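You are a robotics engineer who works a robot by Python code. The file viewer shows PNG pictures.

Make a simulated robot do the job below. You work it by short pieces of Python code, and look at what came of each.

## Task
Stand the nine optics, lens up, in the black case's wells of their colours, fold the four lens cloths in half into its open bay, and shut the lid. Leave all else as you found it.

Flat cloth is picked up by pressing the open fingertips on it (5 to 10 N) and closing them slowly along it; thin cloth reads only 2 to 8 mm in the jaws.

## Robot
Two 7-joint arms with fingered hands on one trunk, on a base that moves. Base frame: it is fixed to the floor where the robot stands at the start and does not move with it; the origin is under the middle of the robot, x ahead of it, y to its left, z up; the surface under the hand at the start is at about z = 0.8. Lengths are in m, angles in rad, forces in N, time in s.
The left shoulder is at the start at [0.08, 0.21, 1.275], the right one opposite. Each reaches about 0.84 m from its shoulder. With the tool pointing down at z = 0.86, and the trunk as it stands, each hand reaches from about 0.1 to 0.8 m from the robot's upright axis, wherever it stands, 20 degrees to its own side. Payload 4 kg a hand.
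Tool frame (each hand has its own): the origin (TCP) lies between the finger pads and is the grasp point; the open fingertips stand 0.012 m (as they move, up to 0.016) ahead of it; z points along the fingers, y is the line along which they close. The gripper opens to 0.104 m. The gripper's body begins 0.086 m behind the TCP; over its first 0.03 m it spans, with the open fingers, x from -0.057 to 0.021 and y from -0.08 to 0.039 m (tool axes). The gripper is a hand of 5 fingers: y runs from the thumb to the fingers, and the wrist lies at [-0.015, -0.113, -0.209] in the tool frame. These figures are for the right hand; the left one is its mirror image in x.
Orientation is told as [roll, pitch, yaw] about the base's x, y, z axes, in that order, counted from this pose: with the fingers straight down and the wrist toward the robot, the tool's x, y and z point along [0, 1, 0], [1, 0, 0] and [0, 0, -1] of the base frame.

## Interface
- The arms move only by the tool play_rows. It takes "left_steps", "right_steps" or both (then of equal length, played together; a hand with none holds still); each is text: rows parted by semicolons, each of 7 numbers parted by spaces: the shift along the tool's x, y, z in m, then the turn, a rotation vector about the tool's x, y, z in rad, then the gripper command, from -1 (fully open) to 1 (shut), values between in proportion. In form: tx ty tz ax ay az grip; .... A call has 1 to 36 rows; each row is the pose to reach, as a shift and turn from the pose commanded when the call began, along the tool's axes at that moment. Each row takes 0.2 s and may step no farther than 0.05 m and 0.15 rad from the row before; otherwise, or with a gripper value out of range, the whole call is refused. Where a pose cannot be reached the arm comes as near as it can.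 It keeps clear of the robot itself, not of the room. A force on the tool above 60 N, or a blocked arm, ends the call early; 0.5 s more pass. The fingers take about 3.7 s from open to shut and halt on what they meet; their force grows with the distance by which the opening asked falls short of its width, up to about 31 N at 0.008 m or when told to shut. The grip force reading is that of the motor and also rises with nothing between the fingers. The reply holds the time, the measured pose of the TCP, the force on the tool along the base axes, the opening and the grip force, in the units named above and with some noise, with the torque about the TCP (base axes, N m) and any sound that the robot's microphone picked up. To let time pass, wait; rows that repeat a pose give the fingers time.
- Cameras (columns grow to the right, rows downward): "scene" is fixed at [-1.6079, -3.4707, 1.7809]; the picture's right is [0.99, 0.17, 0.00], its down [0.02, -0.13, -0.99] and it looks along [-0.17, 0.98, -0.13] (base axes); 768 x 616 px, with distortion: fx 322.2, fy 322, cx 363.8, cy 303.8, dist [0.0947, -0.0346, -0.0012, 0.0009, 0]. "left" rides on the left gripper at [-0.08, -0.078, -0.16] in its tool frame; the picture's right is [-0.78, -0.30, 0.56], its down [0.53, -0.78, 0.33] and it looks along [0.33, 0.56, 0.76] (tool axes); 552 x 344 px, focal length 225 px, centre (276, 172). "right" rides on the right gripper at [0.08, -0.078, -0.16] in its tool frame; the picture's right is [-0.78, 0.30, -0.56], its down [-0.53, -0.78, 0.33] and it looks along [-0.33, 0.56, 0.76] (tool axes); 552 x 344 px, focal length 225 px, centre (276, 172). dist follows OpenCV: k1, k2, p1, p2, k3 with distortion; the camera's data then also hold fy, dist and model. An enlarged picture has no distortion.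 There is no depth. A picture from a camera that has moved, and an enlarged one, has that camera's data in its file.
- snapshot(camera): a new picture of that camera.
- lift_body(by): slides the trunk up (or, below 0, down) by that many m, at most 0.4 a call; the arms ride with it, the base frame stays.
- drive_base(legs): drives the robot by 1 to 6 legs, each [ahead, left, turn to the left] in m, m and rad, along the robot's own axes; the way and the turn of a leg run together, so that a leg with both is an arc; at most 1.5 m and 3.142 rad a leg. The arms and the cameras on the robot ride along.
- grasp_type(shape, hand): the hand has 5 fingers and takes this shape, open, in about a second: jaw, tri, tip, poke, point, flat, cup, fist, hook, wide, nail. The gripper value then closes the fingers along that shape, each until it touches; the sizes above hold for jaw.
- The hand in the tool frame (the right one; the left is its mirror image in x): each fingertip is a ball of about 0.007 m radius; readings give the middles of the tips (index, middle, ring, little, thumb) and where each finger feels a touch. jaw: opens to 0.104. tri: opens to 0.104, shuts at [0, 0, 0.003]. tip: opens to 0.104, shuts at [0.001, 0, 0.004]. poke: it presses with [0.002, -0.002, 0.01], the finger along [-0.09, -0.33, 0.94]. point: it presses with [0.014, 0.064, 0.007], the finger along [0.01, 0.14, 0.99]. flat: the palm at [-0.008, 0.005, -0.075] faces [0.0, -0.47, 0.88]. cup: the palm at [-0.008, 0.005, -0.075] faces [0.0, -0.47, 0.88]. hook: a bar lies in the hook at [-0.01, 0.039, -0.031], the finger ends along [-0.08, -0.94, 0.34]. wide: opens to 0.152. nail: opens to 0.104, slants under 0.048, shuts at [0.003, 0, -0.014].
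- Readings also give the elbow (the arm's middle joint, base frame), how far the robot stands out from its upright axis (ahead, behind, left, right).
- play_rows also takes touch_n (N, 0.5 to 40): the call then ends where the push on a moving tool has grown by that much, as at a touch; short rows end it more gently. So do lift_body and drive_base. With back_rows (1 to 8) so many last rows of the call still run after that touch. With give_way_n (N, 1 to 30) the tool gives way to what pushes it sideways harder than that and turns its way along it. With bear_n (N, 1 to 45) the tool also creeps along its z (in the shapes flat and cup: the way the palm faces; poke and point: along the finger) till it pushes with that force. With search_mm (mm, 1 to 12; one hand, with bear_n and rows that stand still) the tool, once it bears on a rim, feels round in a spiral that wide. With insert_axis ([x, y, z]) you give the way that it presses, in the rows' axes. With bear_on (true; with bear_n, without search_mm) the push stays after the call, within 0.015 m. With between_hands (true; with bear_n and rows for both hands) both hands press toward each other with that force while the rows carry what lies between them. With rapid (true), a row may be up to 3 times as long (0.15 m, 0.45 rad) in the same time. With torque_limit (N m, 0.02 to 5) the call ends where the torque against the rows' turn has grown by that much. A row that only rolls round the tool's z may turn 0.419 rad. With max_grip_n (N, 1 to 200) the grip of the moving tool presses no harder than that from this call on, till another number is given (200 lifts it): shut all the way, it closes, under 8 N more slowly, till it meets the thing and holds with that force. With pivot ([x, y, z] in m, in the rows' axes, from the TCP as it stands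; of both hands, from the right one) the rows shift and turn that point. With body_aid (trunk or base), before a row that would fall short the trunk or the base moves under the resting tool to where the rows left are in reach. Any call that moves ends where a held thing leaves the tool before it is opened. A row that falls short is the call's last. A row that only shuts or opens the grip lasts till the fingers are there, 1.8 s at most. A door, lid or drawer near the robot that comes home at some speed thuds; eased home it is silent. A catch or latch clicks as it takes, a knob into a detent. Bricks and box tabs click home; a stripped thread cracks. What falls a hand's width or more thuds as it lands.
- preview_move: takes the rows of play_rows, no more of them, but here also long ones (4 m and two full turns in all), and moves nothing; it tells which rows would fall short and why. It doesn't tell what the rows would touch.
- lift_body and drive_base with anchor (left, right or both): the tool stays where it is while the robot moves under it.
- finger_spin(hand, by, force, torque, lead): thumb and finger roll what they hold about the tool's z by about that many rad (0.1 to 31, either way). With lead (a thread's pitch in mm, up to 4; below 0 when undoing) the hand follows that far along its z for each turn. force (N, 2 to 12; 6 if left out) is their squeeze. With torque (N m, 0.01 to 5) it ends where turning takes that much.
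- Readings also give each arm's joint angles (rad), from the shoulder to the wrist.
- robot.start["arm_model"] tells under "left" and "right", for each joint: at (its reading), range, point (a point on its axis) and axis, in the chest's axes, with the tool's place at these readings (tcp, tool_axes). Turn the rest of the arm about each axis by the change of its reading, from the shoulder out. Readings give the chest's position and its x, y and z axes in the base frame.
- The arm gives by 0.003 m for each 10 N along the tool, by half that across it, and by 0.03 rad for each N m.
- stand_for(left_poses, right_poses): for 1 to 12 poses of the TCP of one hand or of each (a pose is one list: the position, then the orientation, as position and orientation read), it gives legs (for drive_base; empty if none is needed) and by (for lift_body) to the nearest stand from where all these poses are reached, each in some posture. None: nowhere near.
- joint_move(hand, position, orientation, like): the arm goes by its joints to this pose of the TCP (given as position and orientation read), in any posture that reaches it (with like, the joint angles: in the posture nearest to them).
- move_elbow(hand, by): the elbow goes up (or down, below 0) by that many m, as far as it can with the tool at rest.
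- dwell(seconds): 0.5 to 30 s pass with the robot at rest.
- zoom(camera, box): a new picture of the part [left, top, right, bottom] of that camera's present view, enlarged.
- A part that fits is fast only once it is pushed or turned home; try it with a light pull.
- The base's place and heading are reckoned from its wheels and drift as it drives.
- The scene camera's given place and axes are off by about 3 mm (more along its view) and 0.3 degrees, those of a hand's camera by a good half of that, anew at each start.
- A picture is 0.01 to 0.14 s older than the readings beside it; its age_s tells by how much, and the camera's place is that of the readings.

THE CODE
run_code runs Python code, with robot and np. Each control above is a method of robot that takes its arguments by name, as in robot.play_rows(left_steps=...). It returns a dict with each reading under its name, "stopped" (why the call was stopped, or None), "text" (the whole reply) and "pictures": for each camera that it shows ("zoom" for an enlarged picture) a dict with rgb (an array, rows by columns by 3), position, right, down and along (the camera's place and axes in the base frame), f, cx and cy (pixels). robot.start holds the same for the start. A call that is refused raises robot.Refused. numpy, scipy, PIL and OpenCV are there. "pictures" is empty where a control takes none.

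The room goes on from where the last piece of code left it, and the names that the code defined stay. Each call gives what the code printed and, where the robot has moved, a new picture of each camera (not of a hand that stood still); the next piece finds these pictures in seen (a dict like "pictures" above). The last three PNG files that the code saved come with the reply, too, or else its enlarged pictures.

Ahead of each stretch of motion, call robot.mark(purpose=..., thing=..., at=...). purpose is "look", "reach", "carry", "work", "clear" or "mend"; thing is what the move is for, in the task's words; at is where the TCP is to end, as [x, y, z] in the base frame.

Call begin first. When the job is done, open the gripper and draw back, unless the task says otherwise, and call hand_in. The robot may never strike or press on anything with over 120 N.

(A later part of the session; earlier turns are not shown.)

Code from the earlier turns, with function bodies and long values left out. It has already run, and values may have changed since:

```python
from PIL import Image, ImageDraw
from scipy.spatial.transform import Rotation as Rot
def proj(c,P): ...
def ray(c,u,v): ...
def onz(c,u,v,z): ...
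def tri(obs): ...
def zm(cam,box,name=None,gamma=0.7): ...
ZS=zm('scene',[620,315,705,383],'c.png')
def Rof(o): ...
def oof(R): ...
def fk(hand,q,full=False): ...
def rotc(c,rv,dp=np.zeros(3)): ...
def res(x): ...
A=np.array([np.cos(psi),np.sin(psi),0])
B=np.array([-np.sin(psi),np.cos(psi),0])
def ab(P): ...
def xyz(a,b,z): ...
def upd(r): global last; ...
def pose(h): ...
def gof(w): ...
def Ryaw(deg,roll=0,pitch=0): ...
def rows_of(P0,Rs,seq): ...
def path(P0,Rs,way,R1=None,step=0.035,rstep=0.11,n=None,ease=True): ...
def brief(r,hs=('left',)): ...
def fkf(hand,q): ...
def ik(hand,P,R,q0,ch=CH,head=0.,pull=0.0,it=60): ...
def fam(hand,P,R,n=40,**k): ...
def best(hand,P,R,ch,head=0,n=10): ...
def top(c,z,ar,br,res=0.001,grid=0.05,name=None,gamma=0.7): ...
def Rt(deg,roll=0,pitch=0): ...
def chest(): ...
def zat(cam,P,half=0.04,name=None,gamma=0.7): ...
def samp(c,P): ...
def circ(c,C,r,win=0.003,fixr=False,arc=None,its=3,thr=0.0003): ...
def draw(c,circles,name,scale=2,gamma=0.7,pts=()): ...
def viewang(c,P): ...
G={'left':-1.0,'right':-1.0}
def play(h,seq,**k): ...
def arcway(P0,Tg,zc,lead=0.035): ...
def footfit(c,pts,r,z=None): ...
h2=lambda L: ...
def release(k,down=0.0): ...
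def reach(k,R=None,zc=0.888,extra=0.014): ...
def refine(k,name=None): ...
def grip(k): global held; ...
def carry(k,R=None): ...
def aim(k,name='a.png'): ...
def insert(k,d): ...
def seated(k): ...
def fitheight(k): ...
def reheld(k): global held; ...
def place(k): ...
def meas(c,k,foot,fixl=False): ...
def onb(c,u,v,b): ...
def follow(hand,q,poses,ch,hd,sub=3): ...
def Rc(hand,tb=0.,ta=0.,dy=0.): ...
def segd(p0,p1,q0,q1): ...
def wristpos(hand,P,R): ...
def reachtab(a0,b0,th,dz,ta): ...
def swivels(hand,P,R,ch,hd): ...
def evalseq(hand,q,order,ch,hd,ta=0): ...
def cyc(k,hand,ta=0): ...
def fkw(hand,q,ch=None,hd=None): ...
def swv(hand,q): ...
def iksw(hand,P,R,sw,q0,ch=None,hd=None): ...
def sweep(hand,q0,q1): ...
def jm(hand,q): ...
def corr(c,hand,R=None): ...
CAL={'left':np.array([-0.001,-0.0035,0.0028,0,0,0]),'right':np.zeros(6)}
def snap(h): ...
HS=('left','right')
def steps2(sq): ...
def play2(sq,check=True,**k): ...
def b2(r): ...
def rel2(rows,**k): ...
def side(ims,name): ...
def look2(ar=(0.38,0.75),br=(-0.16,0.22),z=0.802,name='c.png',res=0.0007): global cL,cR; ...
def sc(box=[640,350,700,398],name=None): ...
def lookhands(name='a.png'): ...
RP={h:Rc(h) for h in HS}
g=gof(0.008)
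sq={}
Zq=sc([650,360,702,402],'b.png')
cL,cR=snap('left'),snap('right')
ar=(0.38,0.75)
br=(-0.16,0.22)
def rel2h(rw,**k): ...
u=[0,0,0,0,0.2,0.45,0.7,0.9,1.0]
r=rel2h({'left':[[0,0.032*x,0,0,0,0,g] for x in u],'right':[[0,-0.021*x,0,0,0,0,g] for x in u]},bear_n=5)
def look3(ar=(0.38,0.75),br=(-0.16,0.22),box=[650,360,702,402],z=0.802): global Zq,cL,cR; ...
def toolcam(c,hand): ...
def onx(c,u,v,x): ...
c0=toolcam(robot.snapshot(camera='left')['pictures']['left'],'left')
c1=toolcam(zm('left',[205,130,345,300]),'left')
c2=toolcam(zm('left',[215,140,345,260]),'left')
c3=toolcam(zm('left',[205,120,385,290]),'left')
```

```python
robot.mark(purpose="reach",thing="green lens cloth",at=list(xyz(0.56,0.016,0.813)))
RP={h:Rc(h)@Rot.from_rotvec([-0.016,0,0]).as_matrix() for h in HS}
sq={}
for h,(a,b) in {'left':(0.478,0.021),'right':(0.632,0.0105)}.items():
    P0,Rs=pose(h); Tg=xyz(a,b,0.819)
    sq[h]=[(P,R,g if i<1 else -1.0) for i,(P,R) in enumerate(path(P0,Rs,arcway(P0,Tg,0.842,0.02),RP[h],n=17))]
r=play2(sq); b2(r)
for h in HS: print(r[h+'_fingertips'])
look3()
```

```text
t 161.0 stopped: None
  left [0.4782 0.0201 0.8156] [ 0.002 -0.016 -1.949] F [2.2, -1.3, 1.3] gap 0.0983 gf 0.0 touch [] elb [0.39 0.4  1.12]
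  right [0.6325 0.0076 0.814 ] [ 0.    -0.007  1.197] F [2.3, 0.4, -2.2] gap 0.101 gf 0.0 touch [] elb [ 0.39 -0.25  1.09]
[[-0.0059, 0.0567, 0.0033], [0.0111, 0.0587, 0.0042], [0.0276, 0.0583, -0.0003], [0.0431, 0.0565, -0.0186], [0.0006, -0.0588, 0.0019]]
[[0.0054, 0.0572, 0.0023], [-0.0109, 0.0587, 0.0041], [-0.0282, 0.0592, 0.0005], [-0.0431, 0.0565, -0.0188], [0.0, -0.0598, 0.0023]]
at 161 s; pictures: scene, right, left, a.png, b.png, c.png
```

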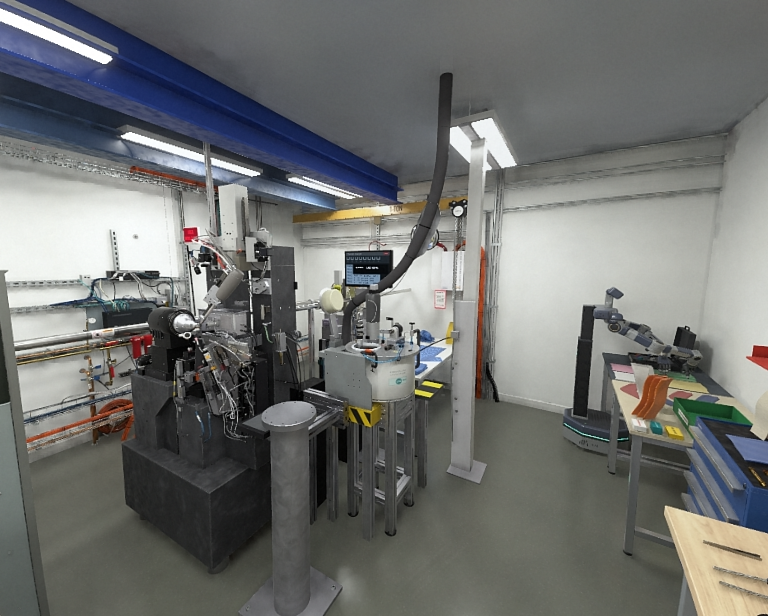

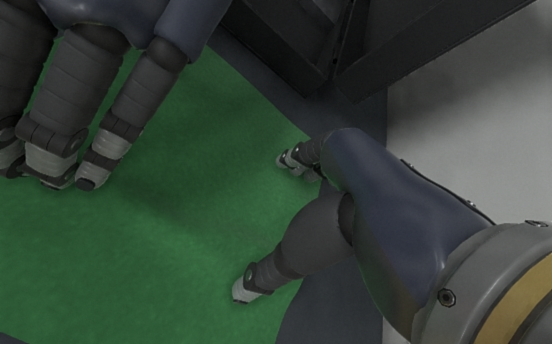

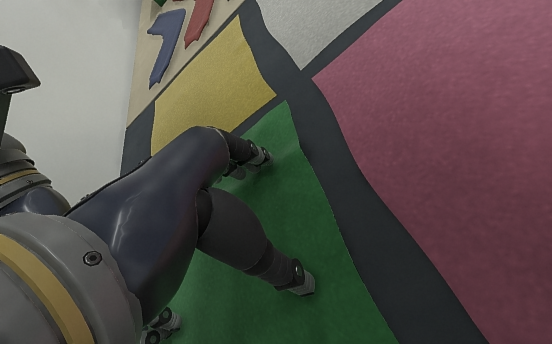

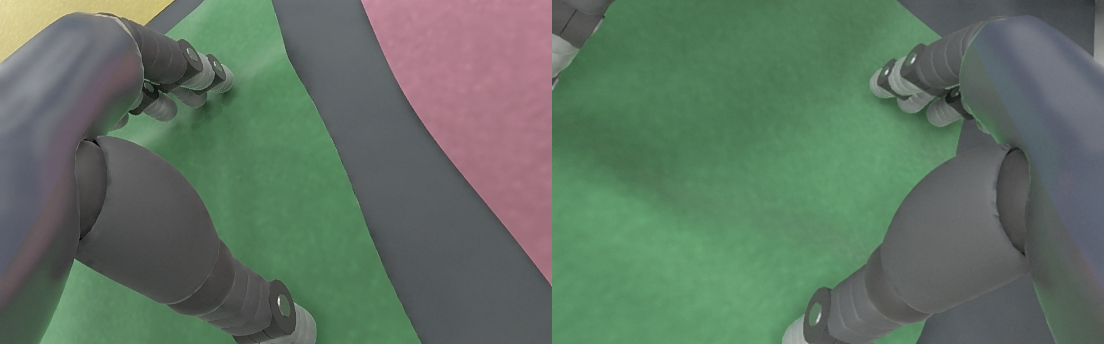

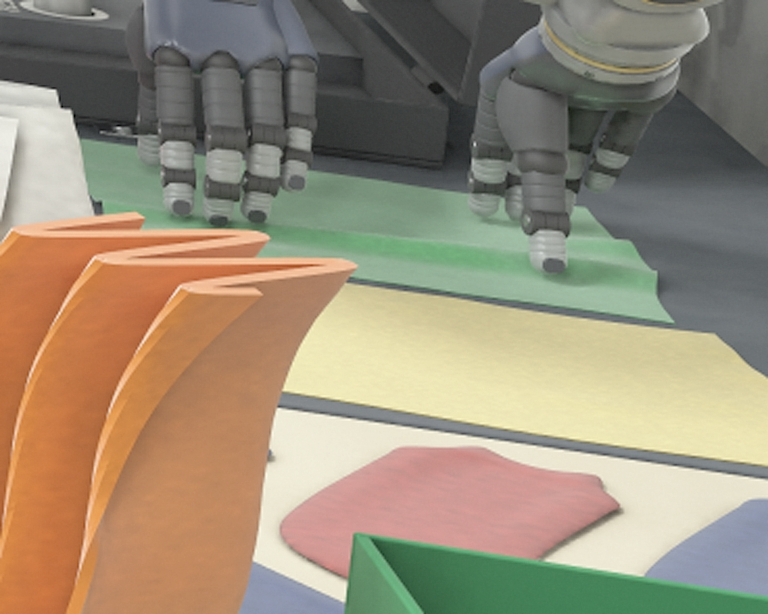

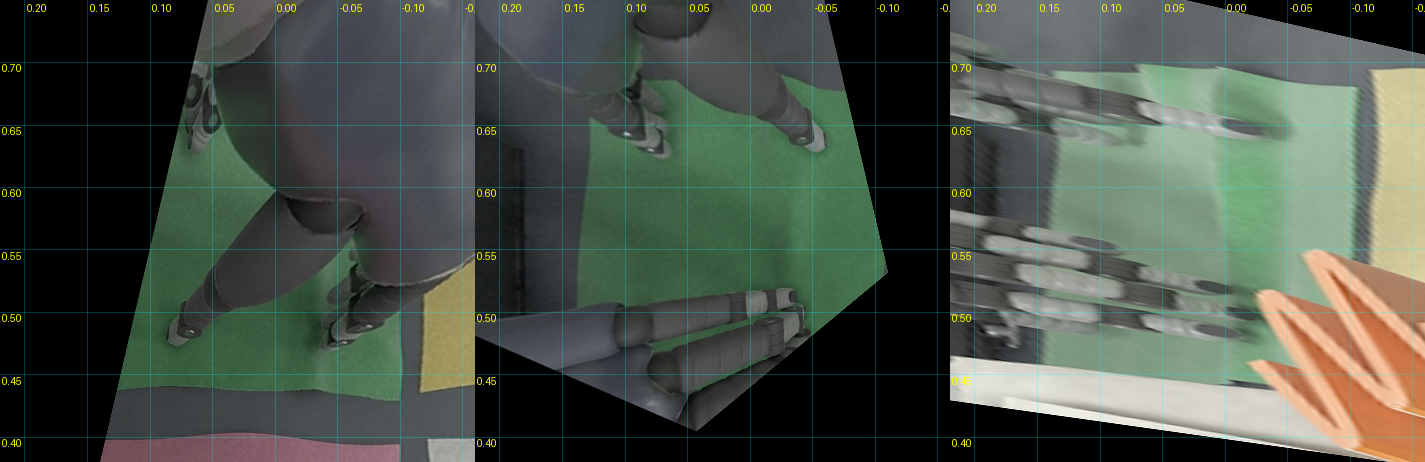

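```python
robot.mark(purpose="work",thing="green lens cloth",at=list(xyz(0.56,0.015,0.811)))
rows=[[0,0,0,0,0,0,-1.0]]*4+[[0,0,0,0,0,0,gof(w)] for w in np.linspace(0.098,0.06,9)[1:]]
r=rel2(rows,bear_n=7); b2(r)
for h in HS: print(r.get(h+'_touch'),r[h+'_fingertips'],r[h+'_ft_force'])
look3()
```

```text
t 163.5 stopped: stopped in row 7 (right hand): the held thing left the tool; the commanded pose is now the measured one
  left [0.4794 0.0208 0.8139] [ 0.002 -0.005 -1.942] F [1.76, -0.41, 5.48] gap 0.0499 gf 14.1 touch [] elb [0.39 0.4  1.12]
  right [0.6345 0.0084 0.8127] [ 0.    -0.002  1.194] F [1.31, -2.24, 7.59] gap 0.0846 gf 0.0 touch [] elb [ 0.39 -0.25  1.09]
None [[-0.0065, 0.0328, 0.0056], [0.0105, 0.0402, 0.004], [0.0268, 0.0406, 0.0008], [0.0439, 0.0423, -0.0125], [-0.0005, -0.0274, 0.0045]] [1.3, -1.7, -3.2]
None [[0.0059, 0.049, 0.0047], [-0.0108, 0.0492, 0.0039], [-0.0272, 0.0491, 0.0], [-0.0432, 0.0489, -0.015], [0.0004, -0.0555, 0.0024]] [2.1, -0.8, -2.1]
at 165 s; pictures: scene, right, left, a.png, b.png, c.png
```

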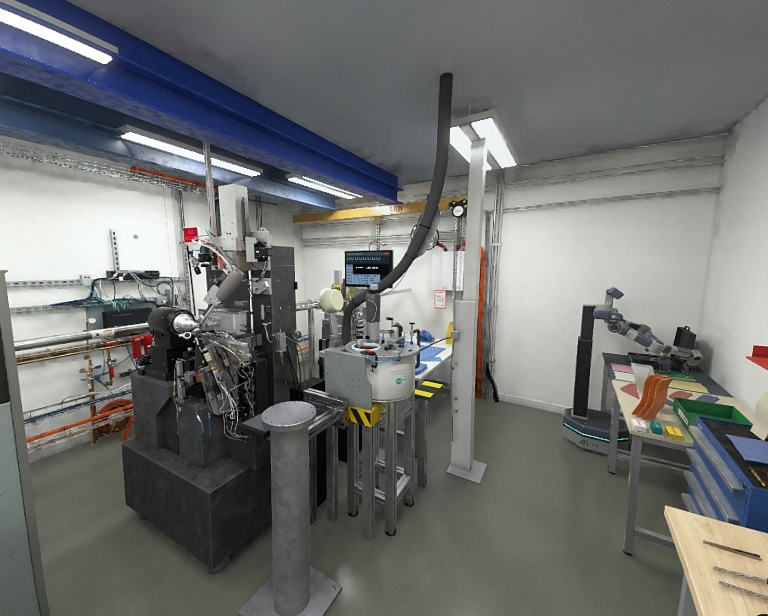

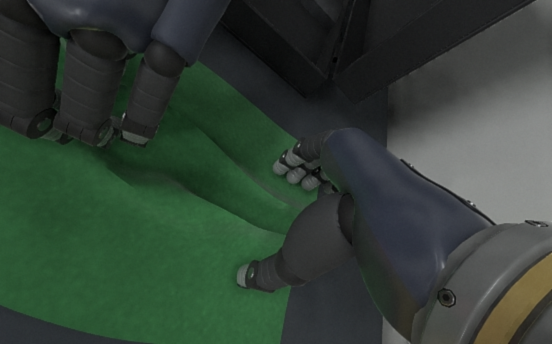

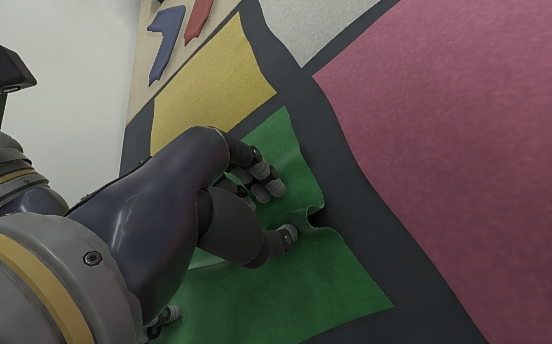

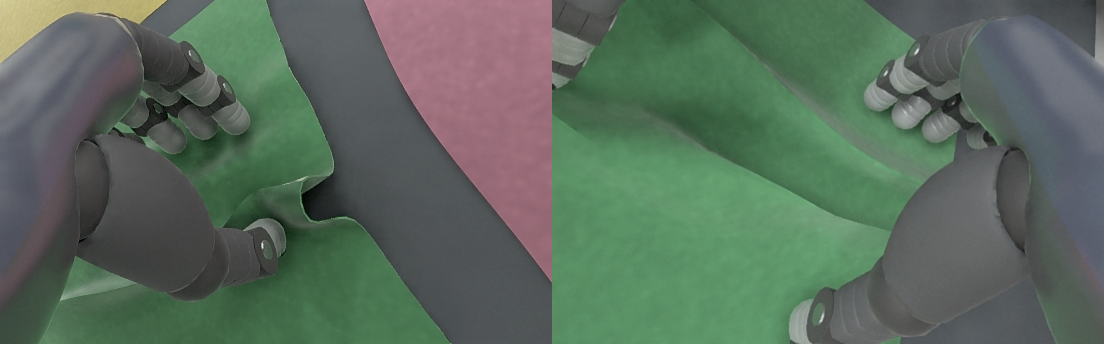

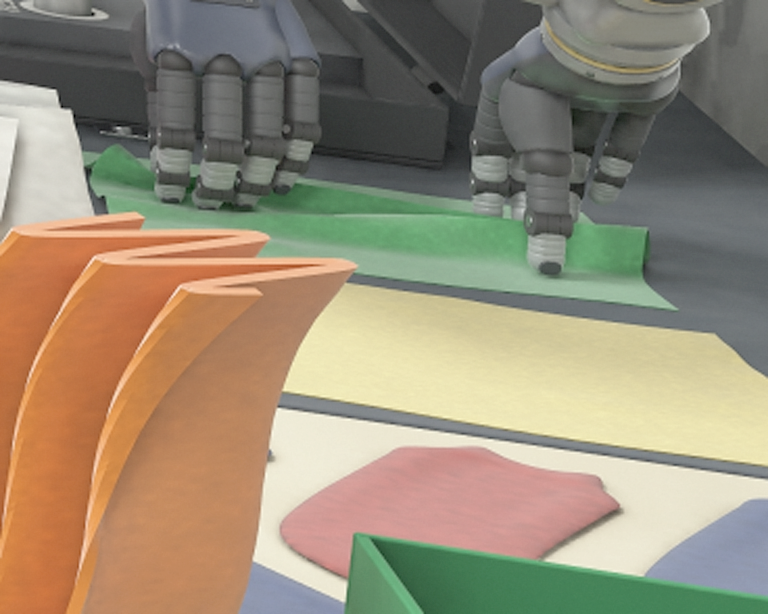

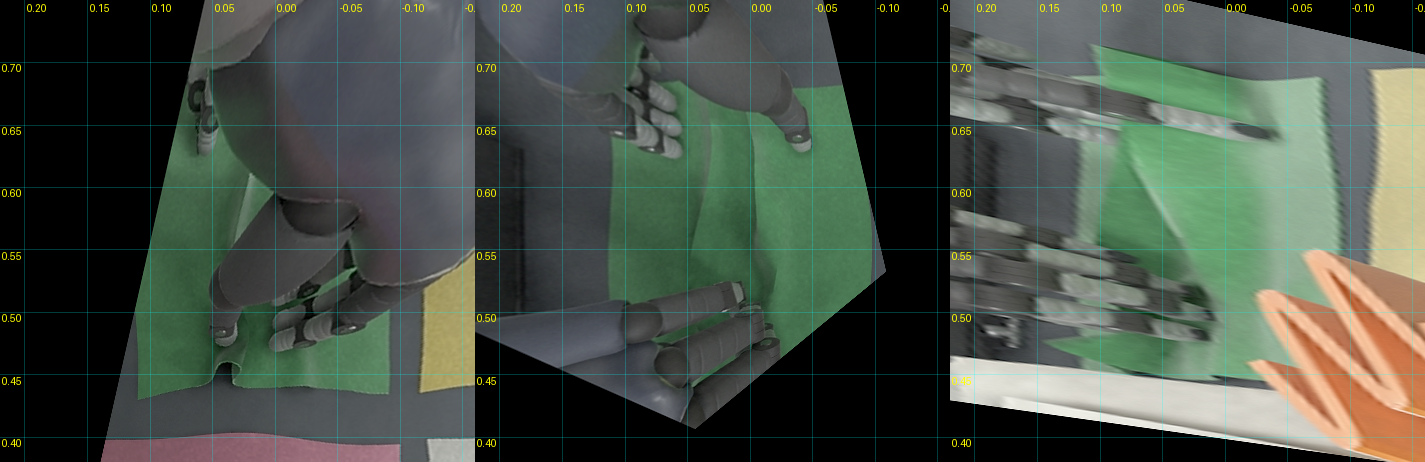

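```python
r=upd(robot.dwell(seconds=0.5)); b2(r)
for h in HS: print(r.get(h+'_touch'),r[h+'_fingertips'],r[h+'_ft_force'])
look3()
side([draw(zm('left',[215,130,395,330]),[],None,1),draw(zm('right',[165,120,345,320]),[],None,1)],'a.png')
```

```text
t 165.1 stopped: None
  left [0.479  0.0207 0.8139] [ 0.002 -0.012 -1.943] F [0.72, -2.22, -2.73] gap 0.0281 gf 0.7 touch [] elb [0.39 0.4  1.12]
  right [0.6337 0.009  0.8132] [ 0.    -0.002  1.194] F [1.94, -0.9, -2.42] gap 0.0846 gf 0.0 touch [] elb [ 0.39 -0.25  1.09]
None [[-0.0059, 0.0187, 0.0048], [0.0116, 0.0226, 0.0038], [0.0281, 0.016, 0.0001], [0.0428, 0.0185, -0.0118], [0.0005, -0.0224, 0.003]] [0.9, -2.1, -2.6]
None [[0.0059, 0.049, 0.0047], [-0.0108, 0.0492, 0.0039], [-0.0272, 0.0491, 0.0], [-0.0432, 0.0489, -0.015], [-0.0001, -0.0509, 0.0025]] [2.0, -0.9, -2.4]
at 165 s; pictures: scene, b.png, c.png, a.png
```

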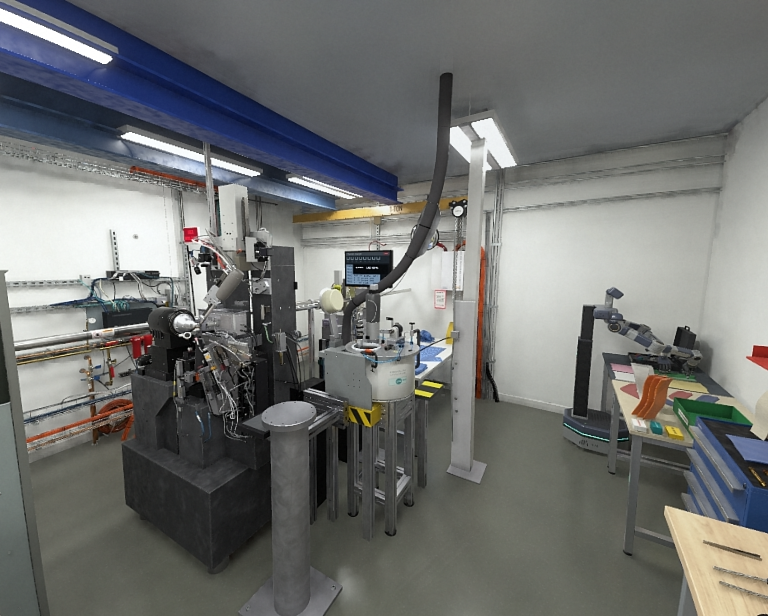

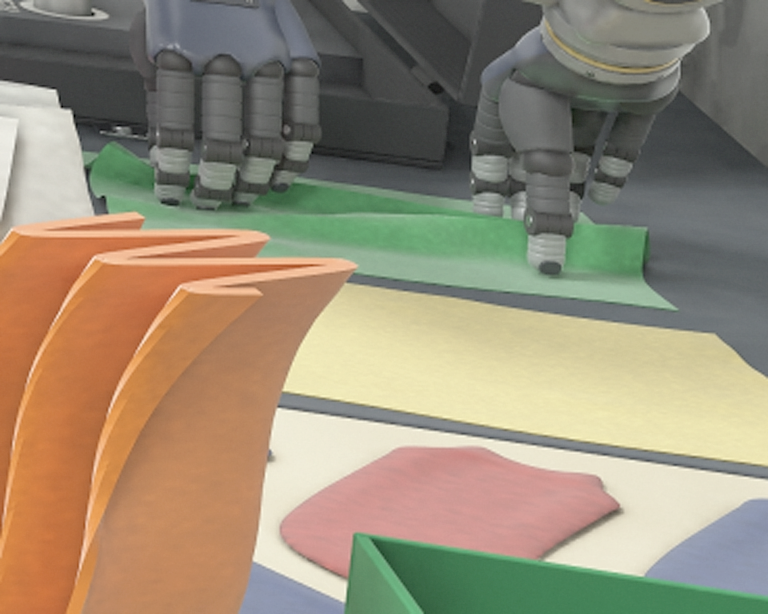

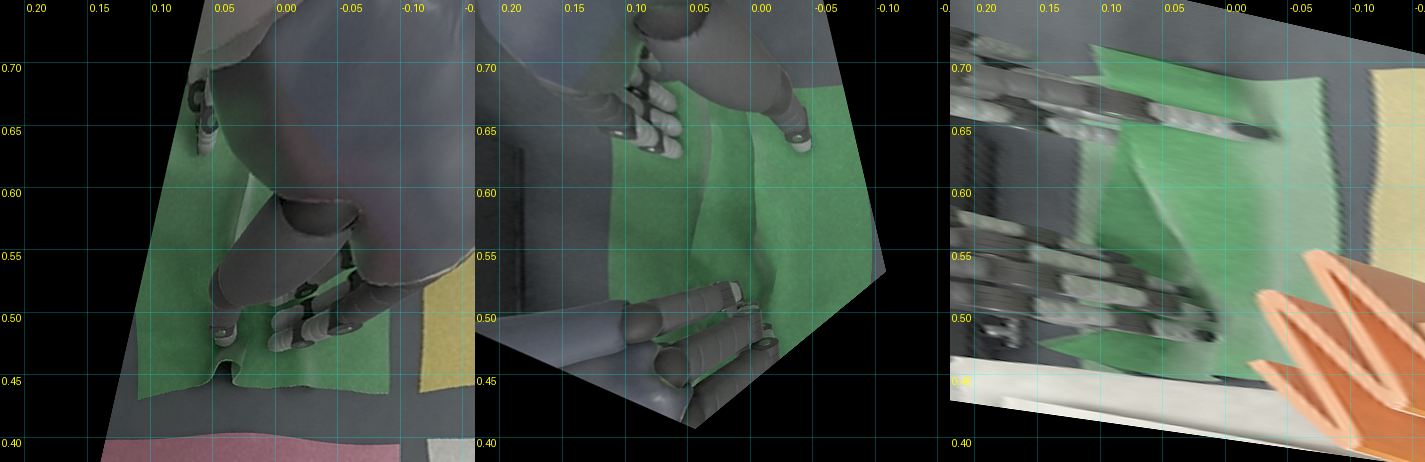

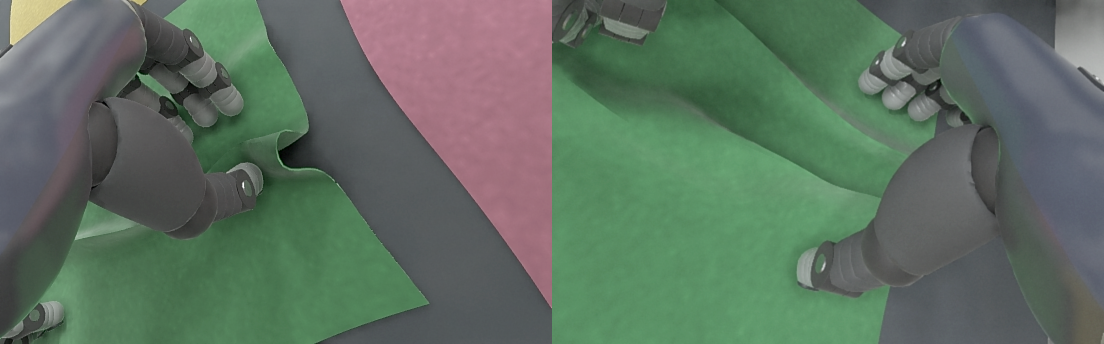

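```python
robot.mark(purpose="work",thing="green lens cloth",at=list(xyz(0.479,0.058,0.813)))
RD=Rc('left')@Rot.from_rotvec([0.04,0,0]).as_matrix()
P0,Rs=pose('left'); Tg=xyz(0.479,0.029,0.8175)
seq=[(P,R,gof(0.03) if i<1 else -1.0) for i,(P,R) in enumerate(path(P0,Rs,[xyz(0.479,0.022,0.824),xyz(0.479,0.028,0.826),Tg],RD,n=14))]
r=play('left',seq); b2(r); print(r['left_fingertips'])
def rel1(h,rows,**k):
    r=upd(robot.play_rows(**{h+'_steps':'; '.join(' '.join('%.5f'%v for v in row) for row in rows)},**k)); G[h]=rows[-1][6]; return r
r=rel1('left',[[0,-0.029*x,0,0,0,0,-1.0] for x in[0,0,0,0,0.2,0.45,0.7,0.9,1.0]],bear_n=5); b2(r); print(r['left_fingertips'])
look3()
side([draw(zm('left',[215,130,395,330]),[],None,1),draw(zm('right',[165,120,345,320]),[],None,1)],'a.png')
```

```text
t 168.2 stopped: None
  left [0.4795 0.0293 0.8175] [-0.003  0.04  -1.943] F [2.2, -0.2, -0.3] gap 0.0983 gf 0.1 touch [] elb [0.39 0.4  1.13]
  right [0.6337 0.0089 0.813 ] [ 0.    -0.002  1.194] F [2.3, -1.3, -2.3] gap 0.0846 gf 0.0 touch [] elb [ 0.39 -0.25  1.09]
[[-0.006, 0.0552, 0.0037], [0.0105, 0.0589, 0.0042], [0.0277, 0.0598, 0.0001], [0.0434, 0.0567, -0.0187], [-0.0001, -0.0592, 0.0022]]
t 170.5 stopped: None
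  left [0.4786 0.0552 0.8134] [ 0.005  0.023 -1.95 ] F [-1.8, -5.2, 3.7] gap 0.0983 gf 0.0 touch [] elb [0.38 0.43 1.12]
  right [0.6334 0.0086 0.8132] [ 0.    -0.002  1.194] F [2.4, -1.0, -1.9] gap 0.0846 gf 0.1 touch [] elb [ 0.39 -0.25  1.09]
[[-0.006, 0.0574, 0.0026], [0.0115, 0.063, 0.0029], [0.0286, 0.0601, 0.0009], [0.0434, 0.0567, -0.0187], [-0.0001, -0.0592, 0.0022]]
at 171 s; pictures: scene, left, b.png, c.png, a.png
```

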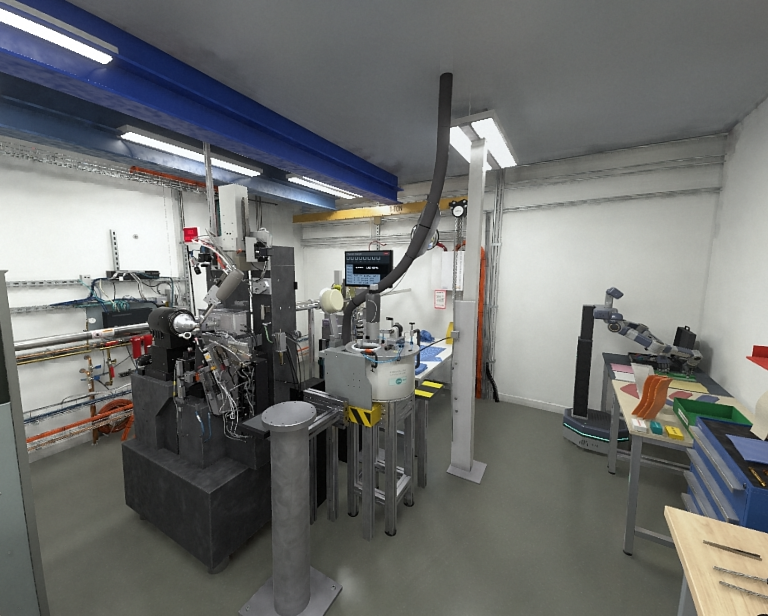

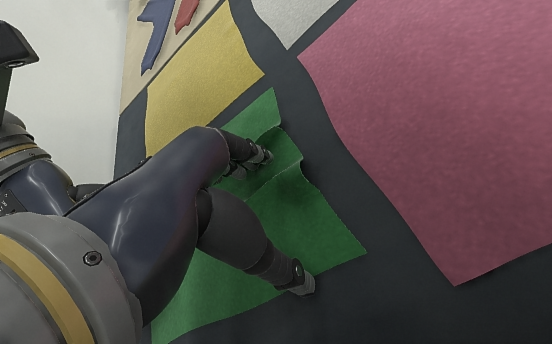

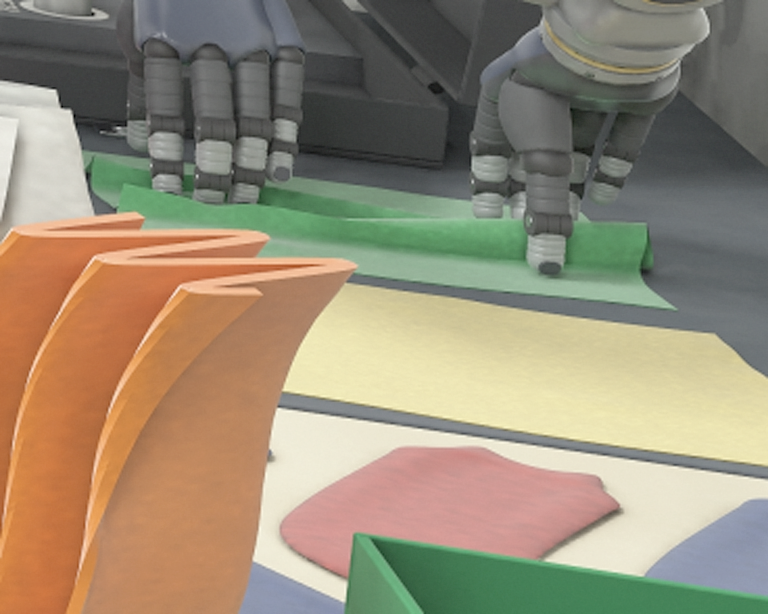

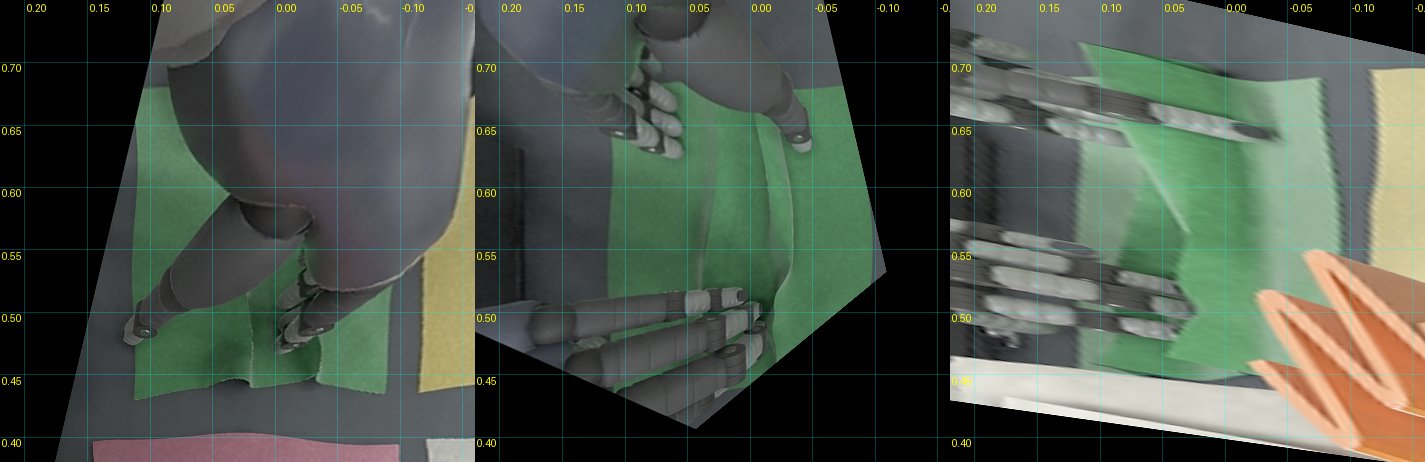

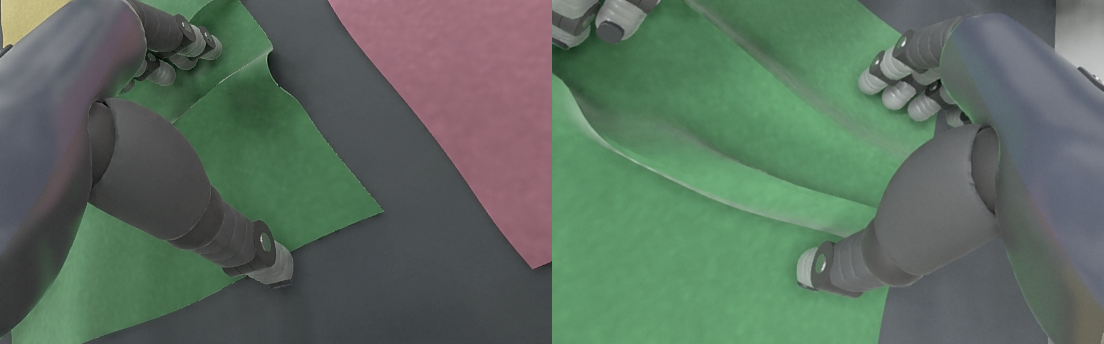

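```python
TH={'left':np.array([0,-0.059,0.0021]),'right':np.array([0,-0.059,0.0021])}
def thumbpose(h,a,b,zgap,tilt=-0.2):
    R=Rc(h)@Rot.from_rotvec([tilt,0,0]).as_matrix(); return xyz(a,b,0.809+zgap)-R@TH[h],R
Tg,RT=thumbpose('left',0.555,0.064,0.004)
robot.mark(purpose="mend",thing="green lens cloth",at=list(Tg+0.055*B))
P0,Rs=pose('left'); sq={}
sq['left']=[(P,R,-1.0) for P,R in path(P0,Rs,arcway(P0,Tg,0.855,0.02),RT,n=9)]
P0,Rs=pose('right'); sq['right']=[(P,R,gof(0.084)) for P,R in path(P0,Rs,[P0+[0,0,0.035],xyz(0.665,0.01,0.875)],Rc('right'),n=5)]; sq['right']+=[sq['right'][-1]]*4
r=play2(sq); b2(r)
def slide(h,d,us,**k):
    P0,Rs=pose(h); return play(h,[(P0+d*u,Rs,G[h]) for u in us],**k)
r=slide('left',0.056*B,[0,0,0,0,0.25,0.65,1.0],bear_n=5); b2(r); print(r['left_fingertips'],r.get('left_touch'))
look3()
```

```text
t 172.9 stopped: None
  left [0.5553 0.0102 0.8222] [-0.007 -0.178 -1.946] F [0.3, -0.8, -0.6] gap 0.1014 gf 0.0 touch [] elb [0.38 0.38 1.08]
  right [0.6653 0.0104 0.875 ] [ 0.    -0.002  1.194] F [0.8, -1.0, -2.8] gap 0.0846 gf 0.1 touch [] elb [ 0.41 -0.23  1.12]
t 174.8 stopped: None
  left [0.555  0.0589 0.821 ] [-0.002 -0.174 -1.946] F [-3.1, -9.0, 13.2] gap 0.0963 gf 0.1 touch [None, None, None, None, 1] elb [0.36 0.41 1.07]
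  right [0.6647 0.0092 0.8749] [ 0.    -0.004  1.194] F [-0.1, -0.5, -3.3] gap 0.0846 gf 0.0 touch [] elb [ 0.41 -0.23  1.12]
[[-0.0066, 0.0578, 0.0026], [0.0109, 0.0591, 0.0039], [0.0286, 0.0601, 0.0009], [0.0434, 0.0567, -0.0187], [0.0008, -0.0509, 0.0042]] [None, None, None, None, [-0.0016, -0.056, 0.0099]]
at 175 s; pictures: scene, right, left, a.png, b.png, c.png
```

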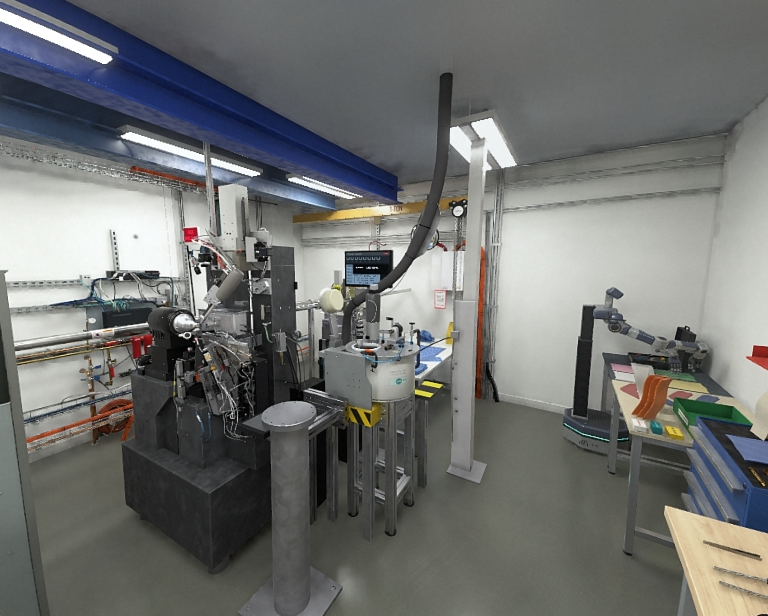

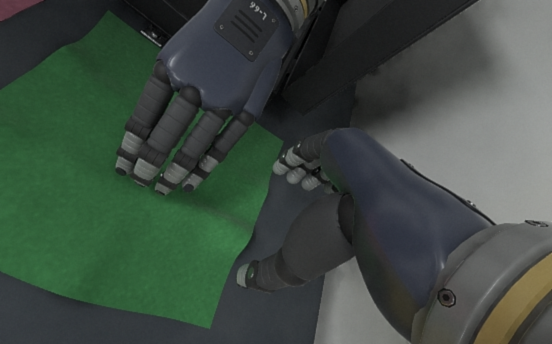

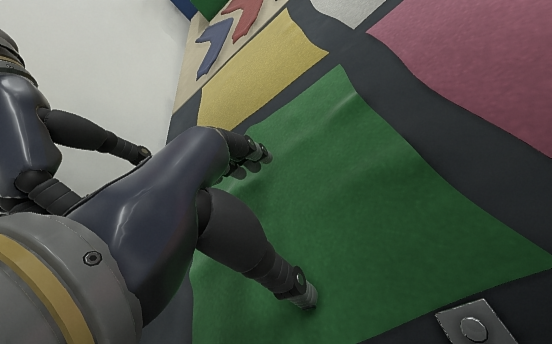

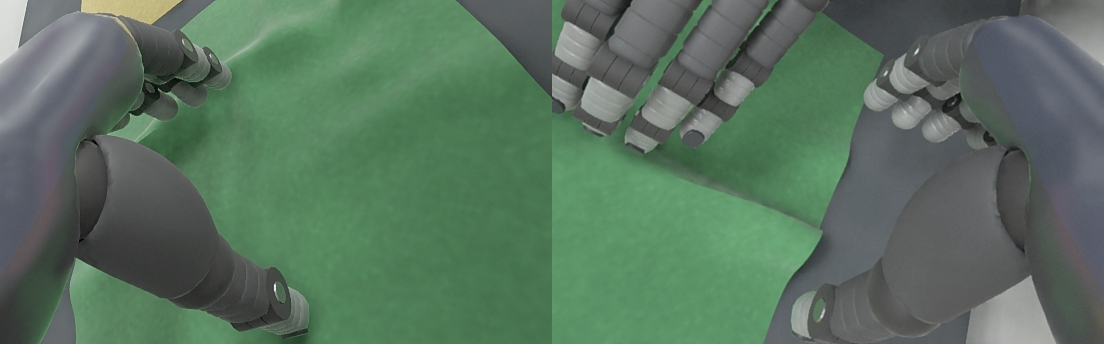

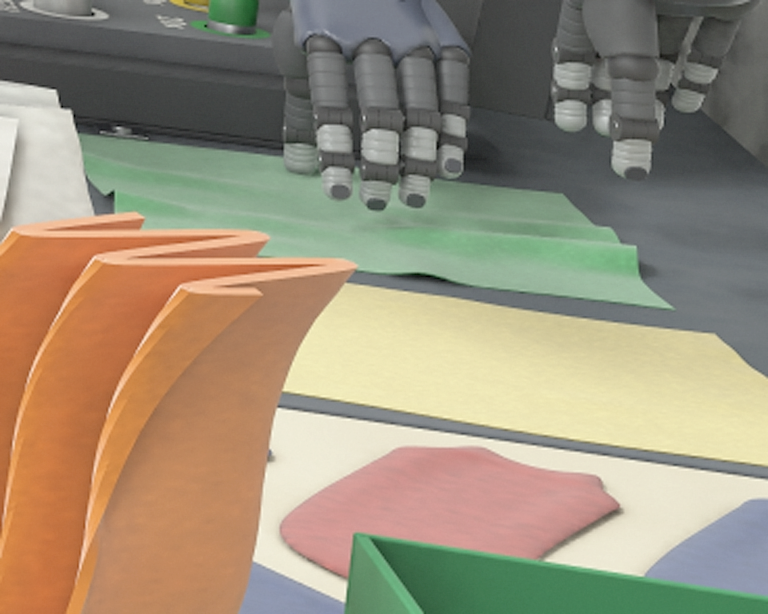

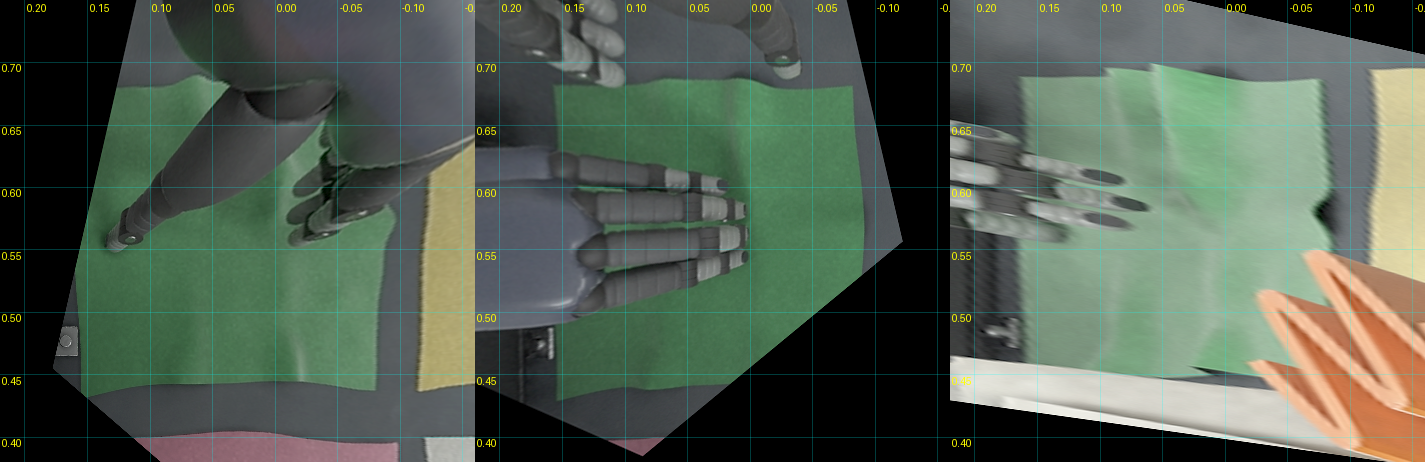

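```python
Tg,RT=thumbpose('right',0.572,0.0,0.004,-0.11)
robot.mark(purpose="work",thing="green lens cloth",at=list(Tg+0.055*B))
sq={}
P0,Rs=pose('left'); sq['left']=[(P,R,-1.0) for P,R in path(P0,Rs,[P0+[0,0,0.03],xyz(0.49,0.06,0.865),xyz(0.455,0.06,0.865)],Rc('left'),n=6)]; sq['left']+=[sq['left'][-1]]*4
P0,Rs=pose('right'); sq['right']=[(P0,Rs,-1.0)]*2+[(P,R,-1.0) for P,R in path(P0,Rs,[Tg+[0,0,0.025]+0.01*A,Tg],RT,n=8)]
r=play2(sq); b2(r)
r=slide('right',0.054*B,[0,0,0,0,0.2,0.5,0.8,1.0],bear_n=5); b2(r); print(r['right_fingertips'],r.get('right_touch'))
look3()
```

```text
t 178.0 stopped: None
  left [0.4553 0.066  0.8574] [-0.005 -0.01  -1.944] F [1.3, -1.4, -0.6] gap 0.0959 gf 0.1 touch [] elb [0.36 0.45 1.13]
  right [0.572  0.0599 0.8212] [-0.002 -0.11   1.192] F [0.9, -0.7, -1.7] gap 0.1018 gf 0.0 touch [] elb [ 0.36 -0.28  1.07]
t 180.2 stopped: None
  left [0.4548 0.0652 0.8576] [-0.003 -0.01  -1.944] F [2.1, -1.5, -1.5] gap 0.0959 gf 0.1 touch [] elb [0.36 0.45 1.13]
  right [0.5731 0.1106 0.8142] [-0.002 -0.096  1.192] F [-0.4, -5.0, 4.5] gap 0.1034 gf 0.0 touch [None, 1, None, None, 1] elb [ 0.38 -0.24  1.07]
[[0.0066, 0.0582, 0.0031], [-0.0116, 0.057, 0.004], [-0.0273, 0.06, -0.001], [-0.0432, 0.0564, -0.0194], [0.0004, -0.0621, 0.0016]] [None, [-0.0117, 0.0725, -0.0117], None, None, [-0.0001, -0.0612, 0.0077]]
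at 181 s; pictures: scene, right, left, a.png, b.png, c.png
```

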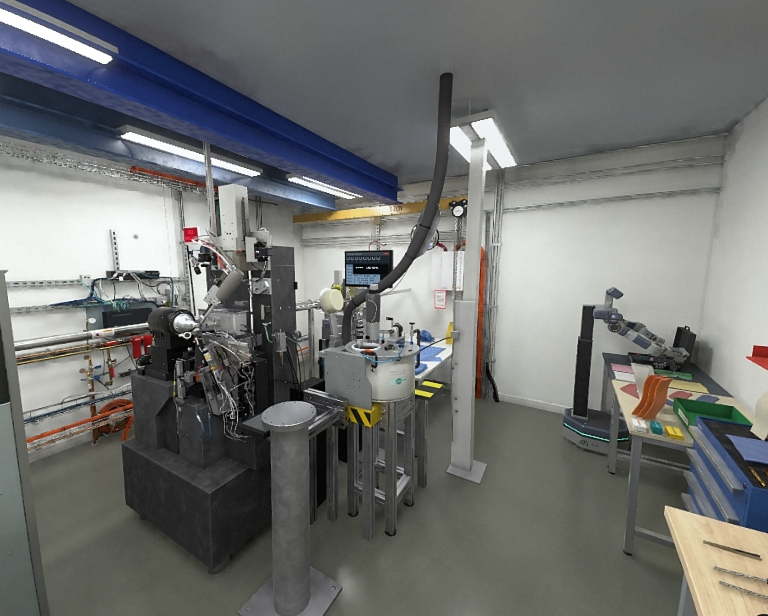

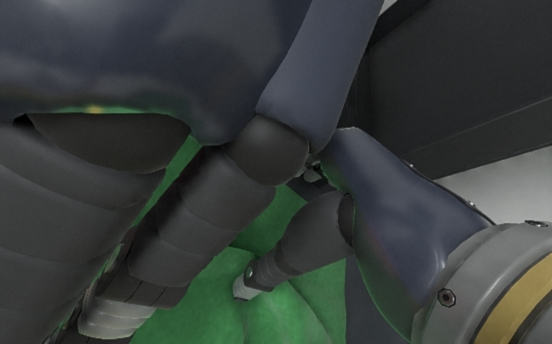

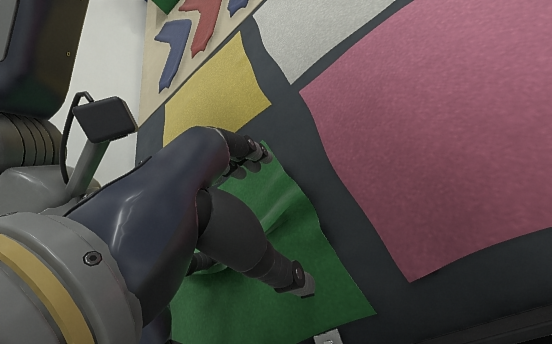

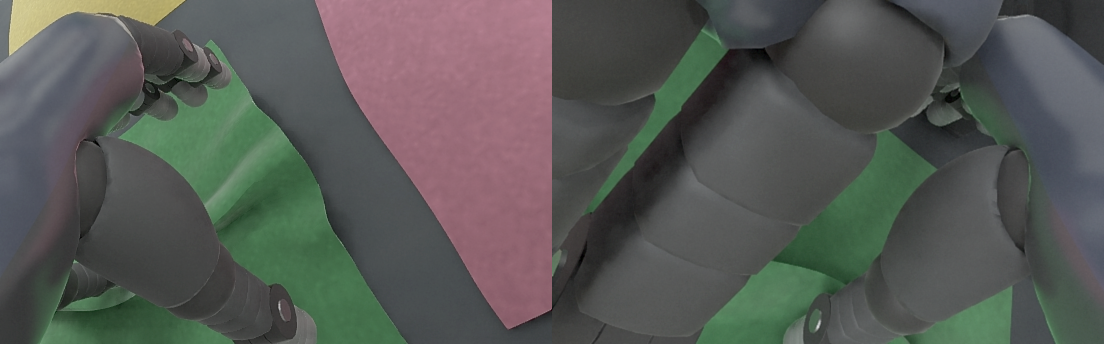

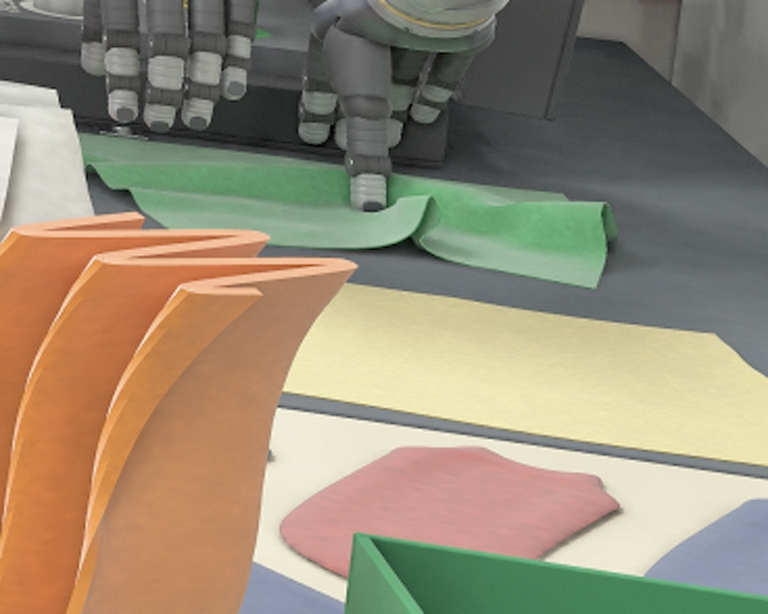

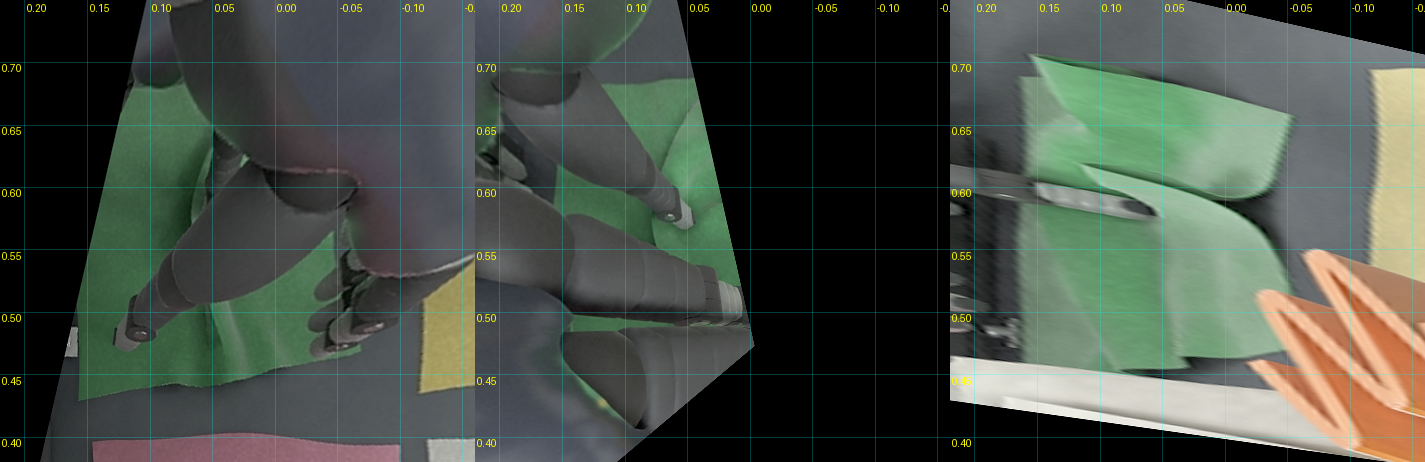

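```python
robot.mark(purpose="reach",thing="green lens cloth",at=list(xyz(0.64,0.05,0.816)))
P0,Rs=pose('right'); sq={}
sq['right']=[(P,R,-1.0 if i<2 else gof(0.065)) for i,(P,R) in enumerate(path(P0,Rs,[P0+[0,0,0.02]-0.006*B,xyz(0.59,0.08,0.862),xyz(0.645,0.05,0.868)],Rc('right'),n=9))]
P0,Rs=pose('left'); sq['left']=[(P,R,gof(0.065)) for P,R in path(P0,Rs,[xyz(0.48,0.055,0.865)],Rc('left'),n=9)]
r=play2(sq); b2(r)
look3()
a_=zm('left',[150,90,420,344]); b_=zm('right',[60,60,330,344]); side([draw(a_,[],None,2).crop((200,0,900,688)),draw(b_,[],None,2).crop((200,0,900,688))],'a.png')
```

```text
t 183.8 stopped: None
  left [0.4803 0.0551 0.8649] [ 0.     0.002 -1.951] F [1.3, -0.5, -1.7] gap 0.0675 gf 0.1 touch [] elb [0.37 0.44 1.13]
  right [0.6447 0.0534 0.8657] [ 0.003 -0.014  1.196] F [0.6, -1.6, -2.3] gap 0.0655 gf 0.0 touch [] elb [ 0.41 -0.22  1.11]
at 184 s; pictures: scene, right, left, b.png, c.png, a.png
```

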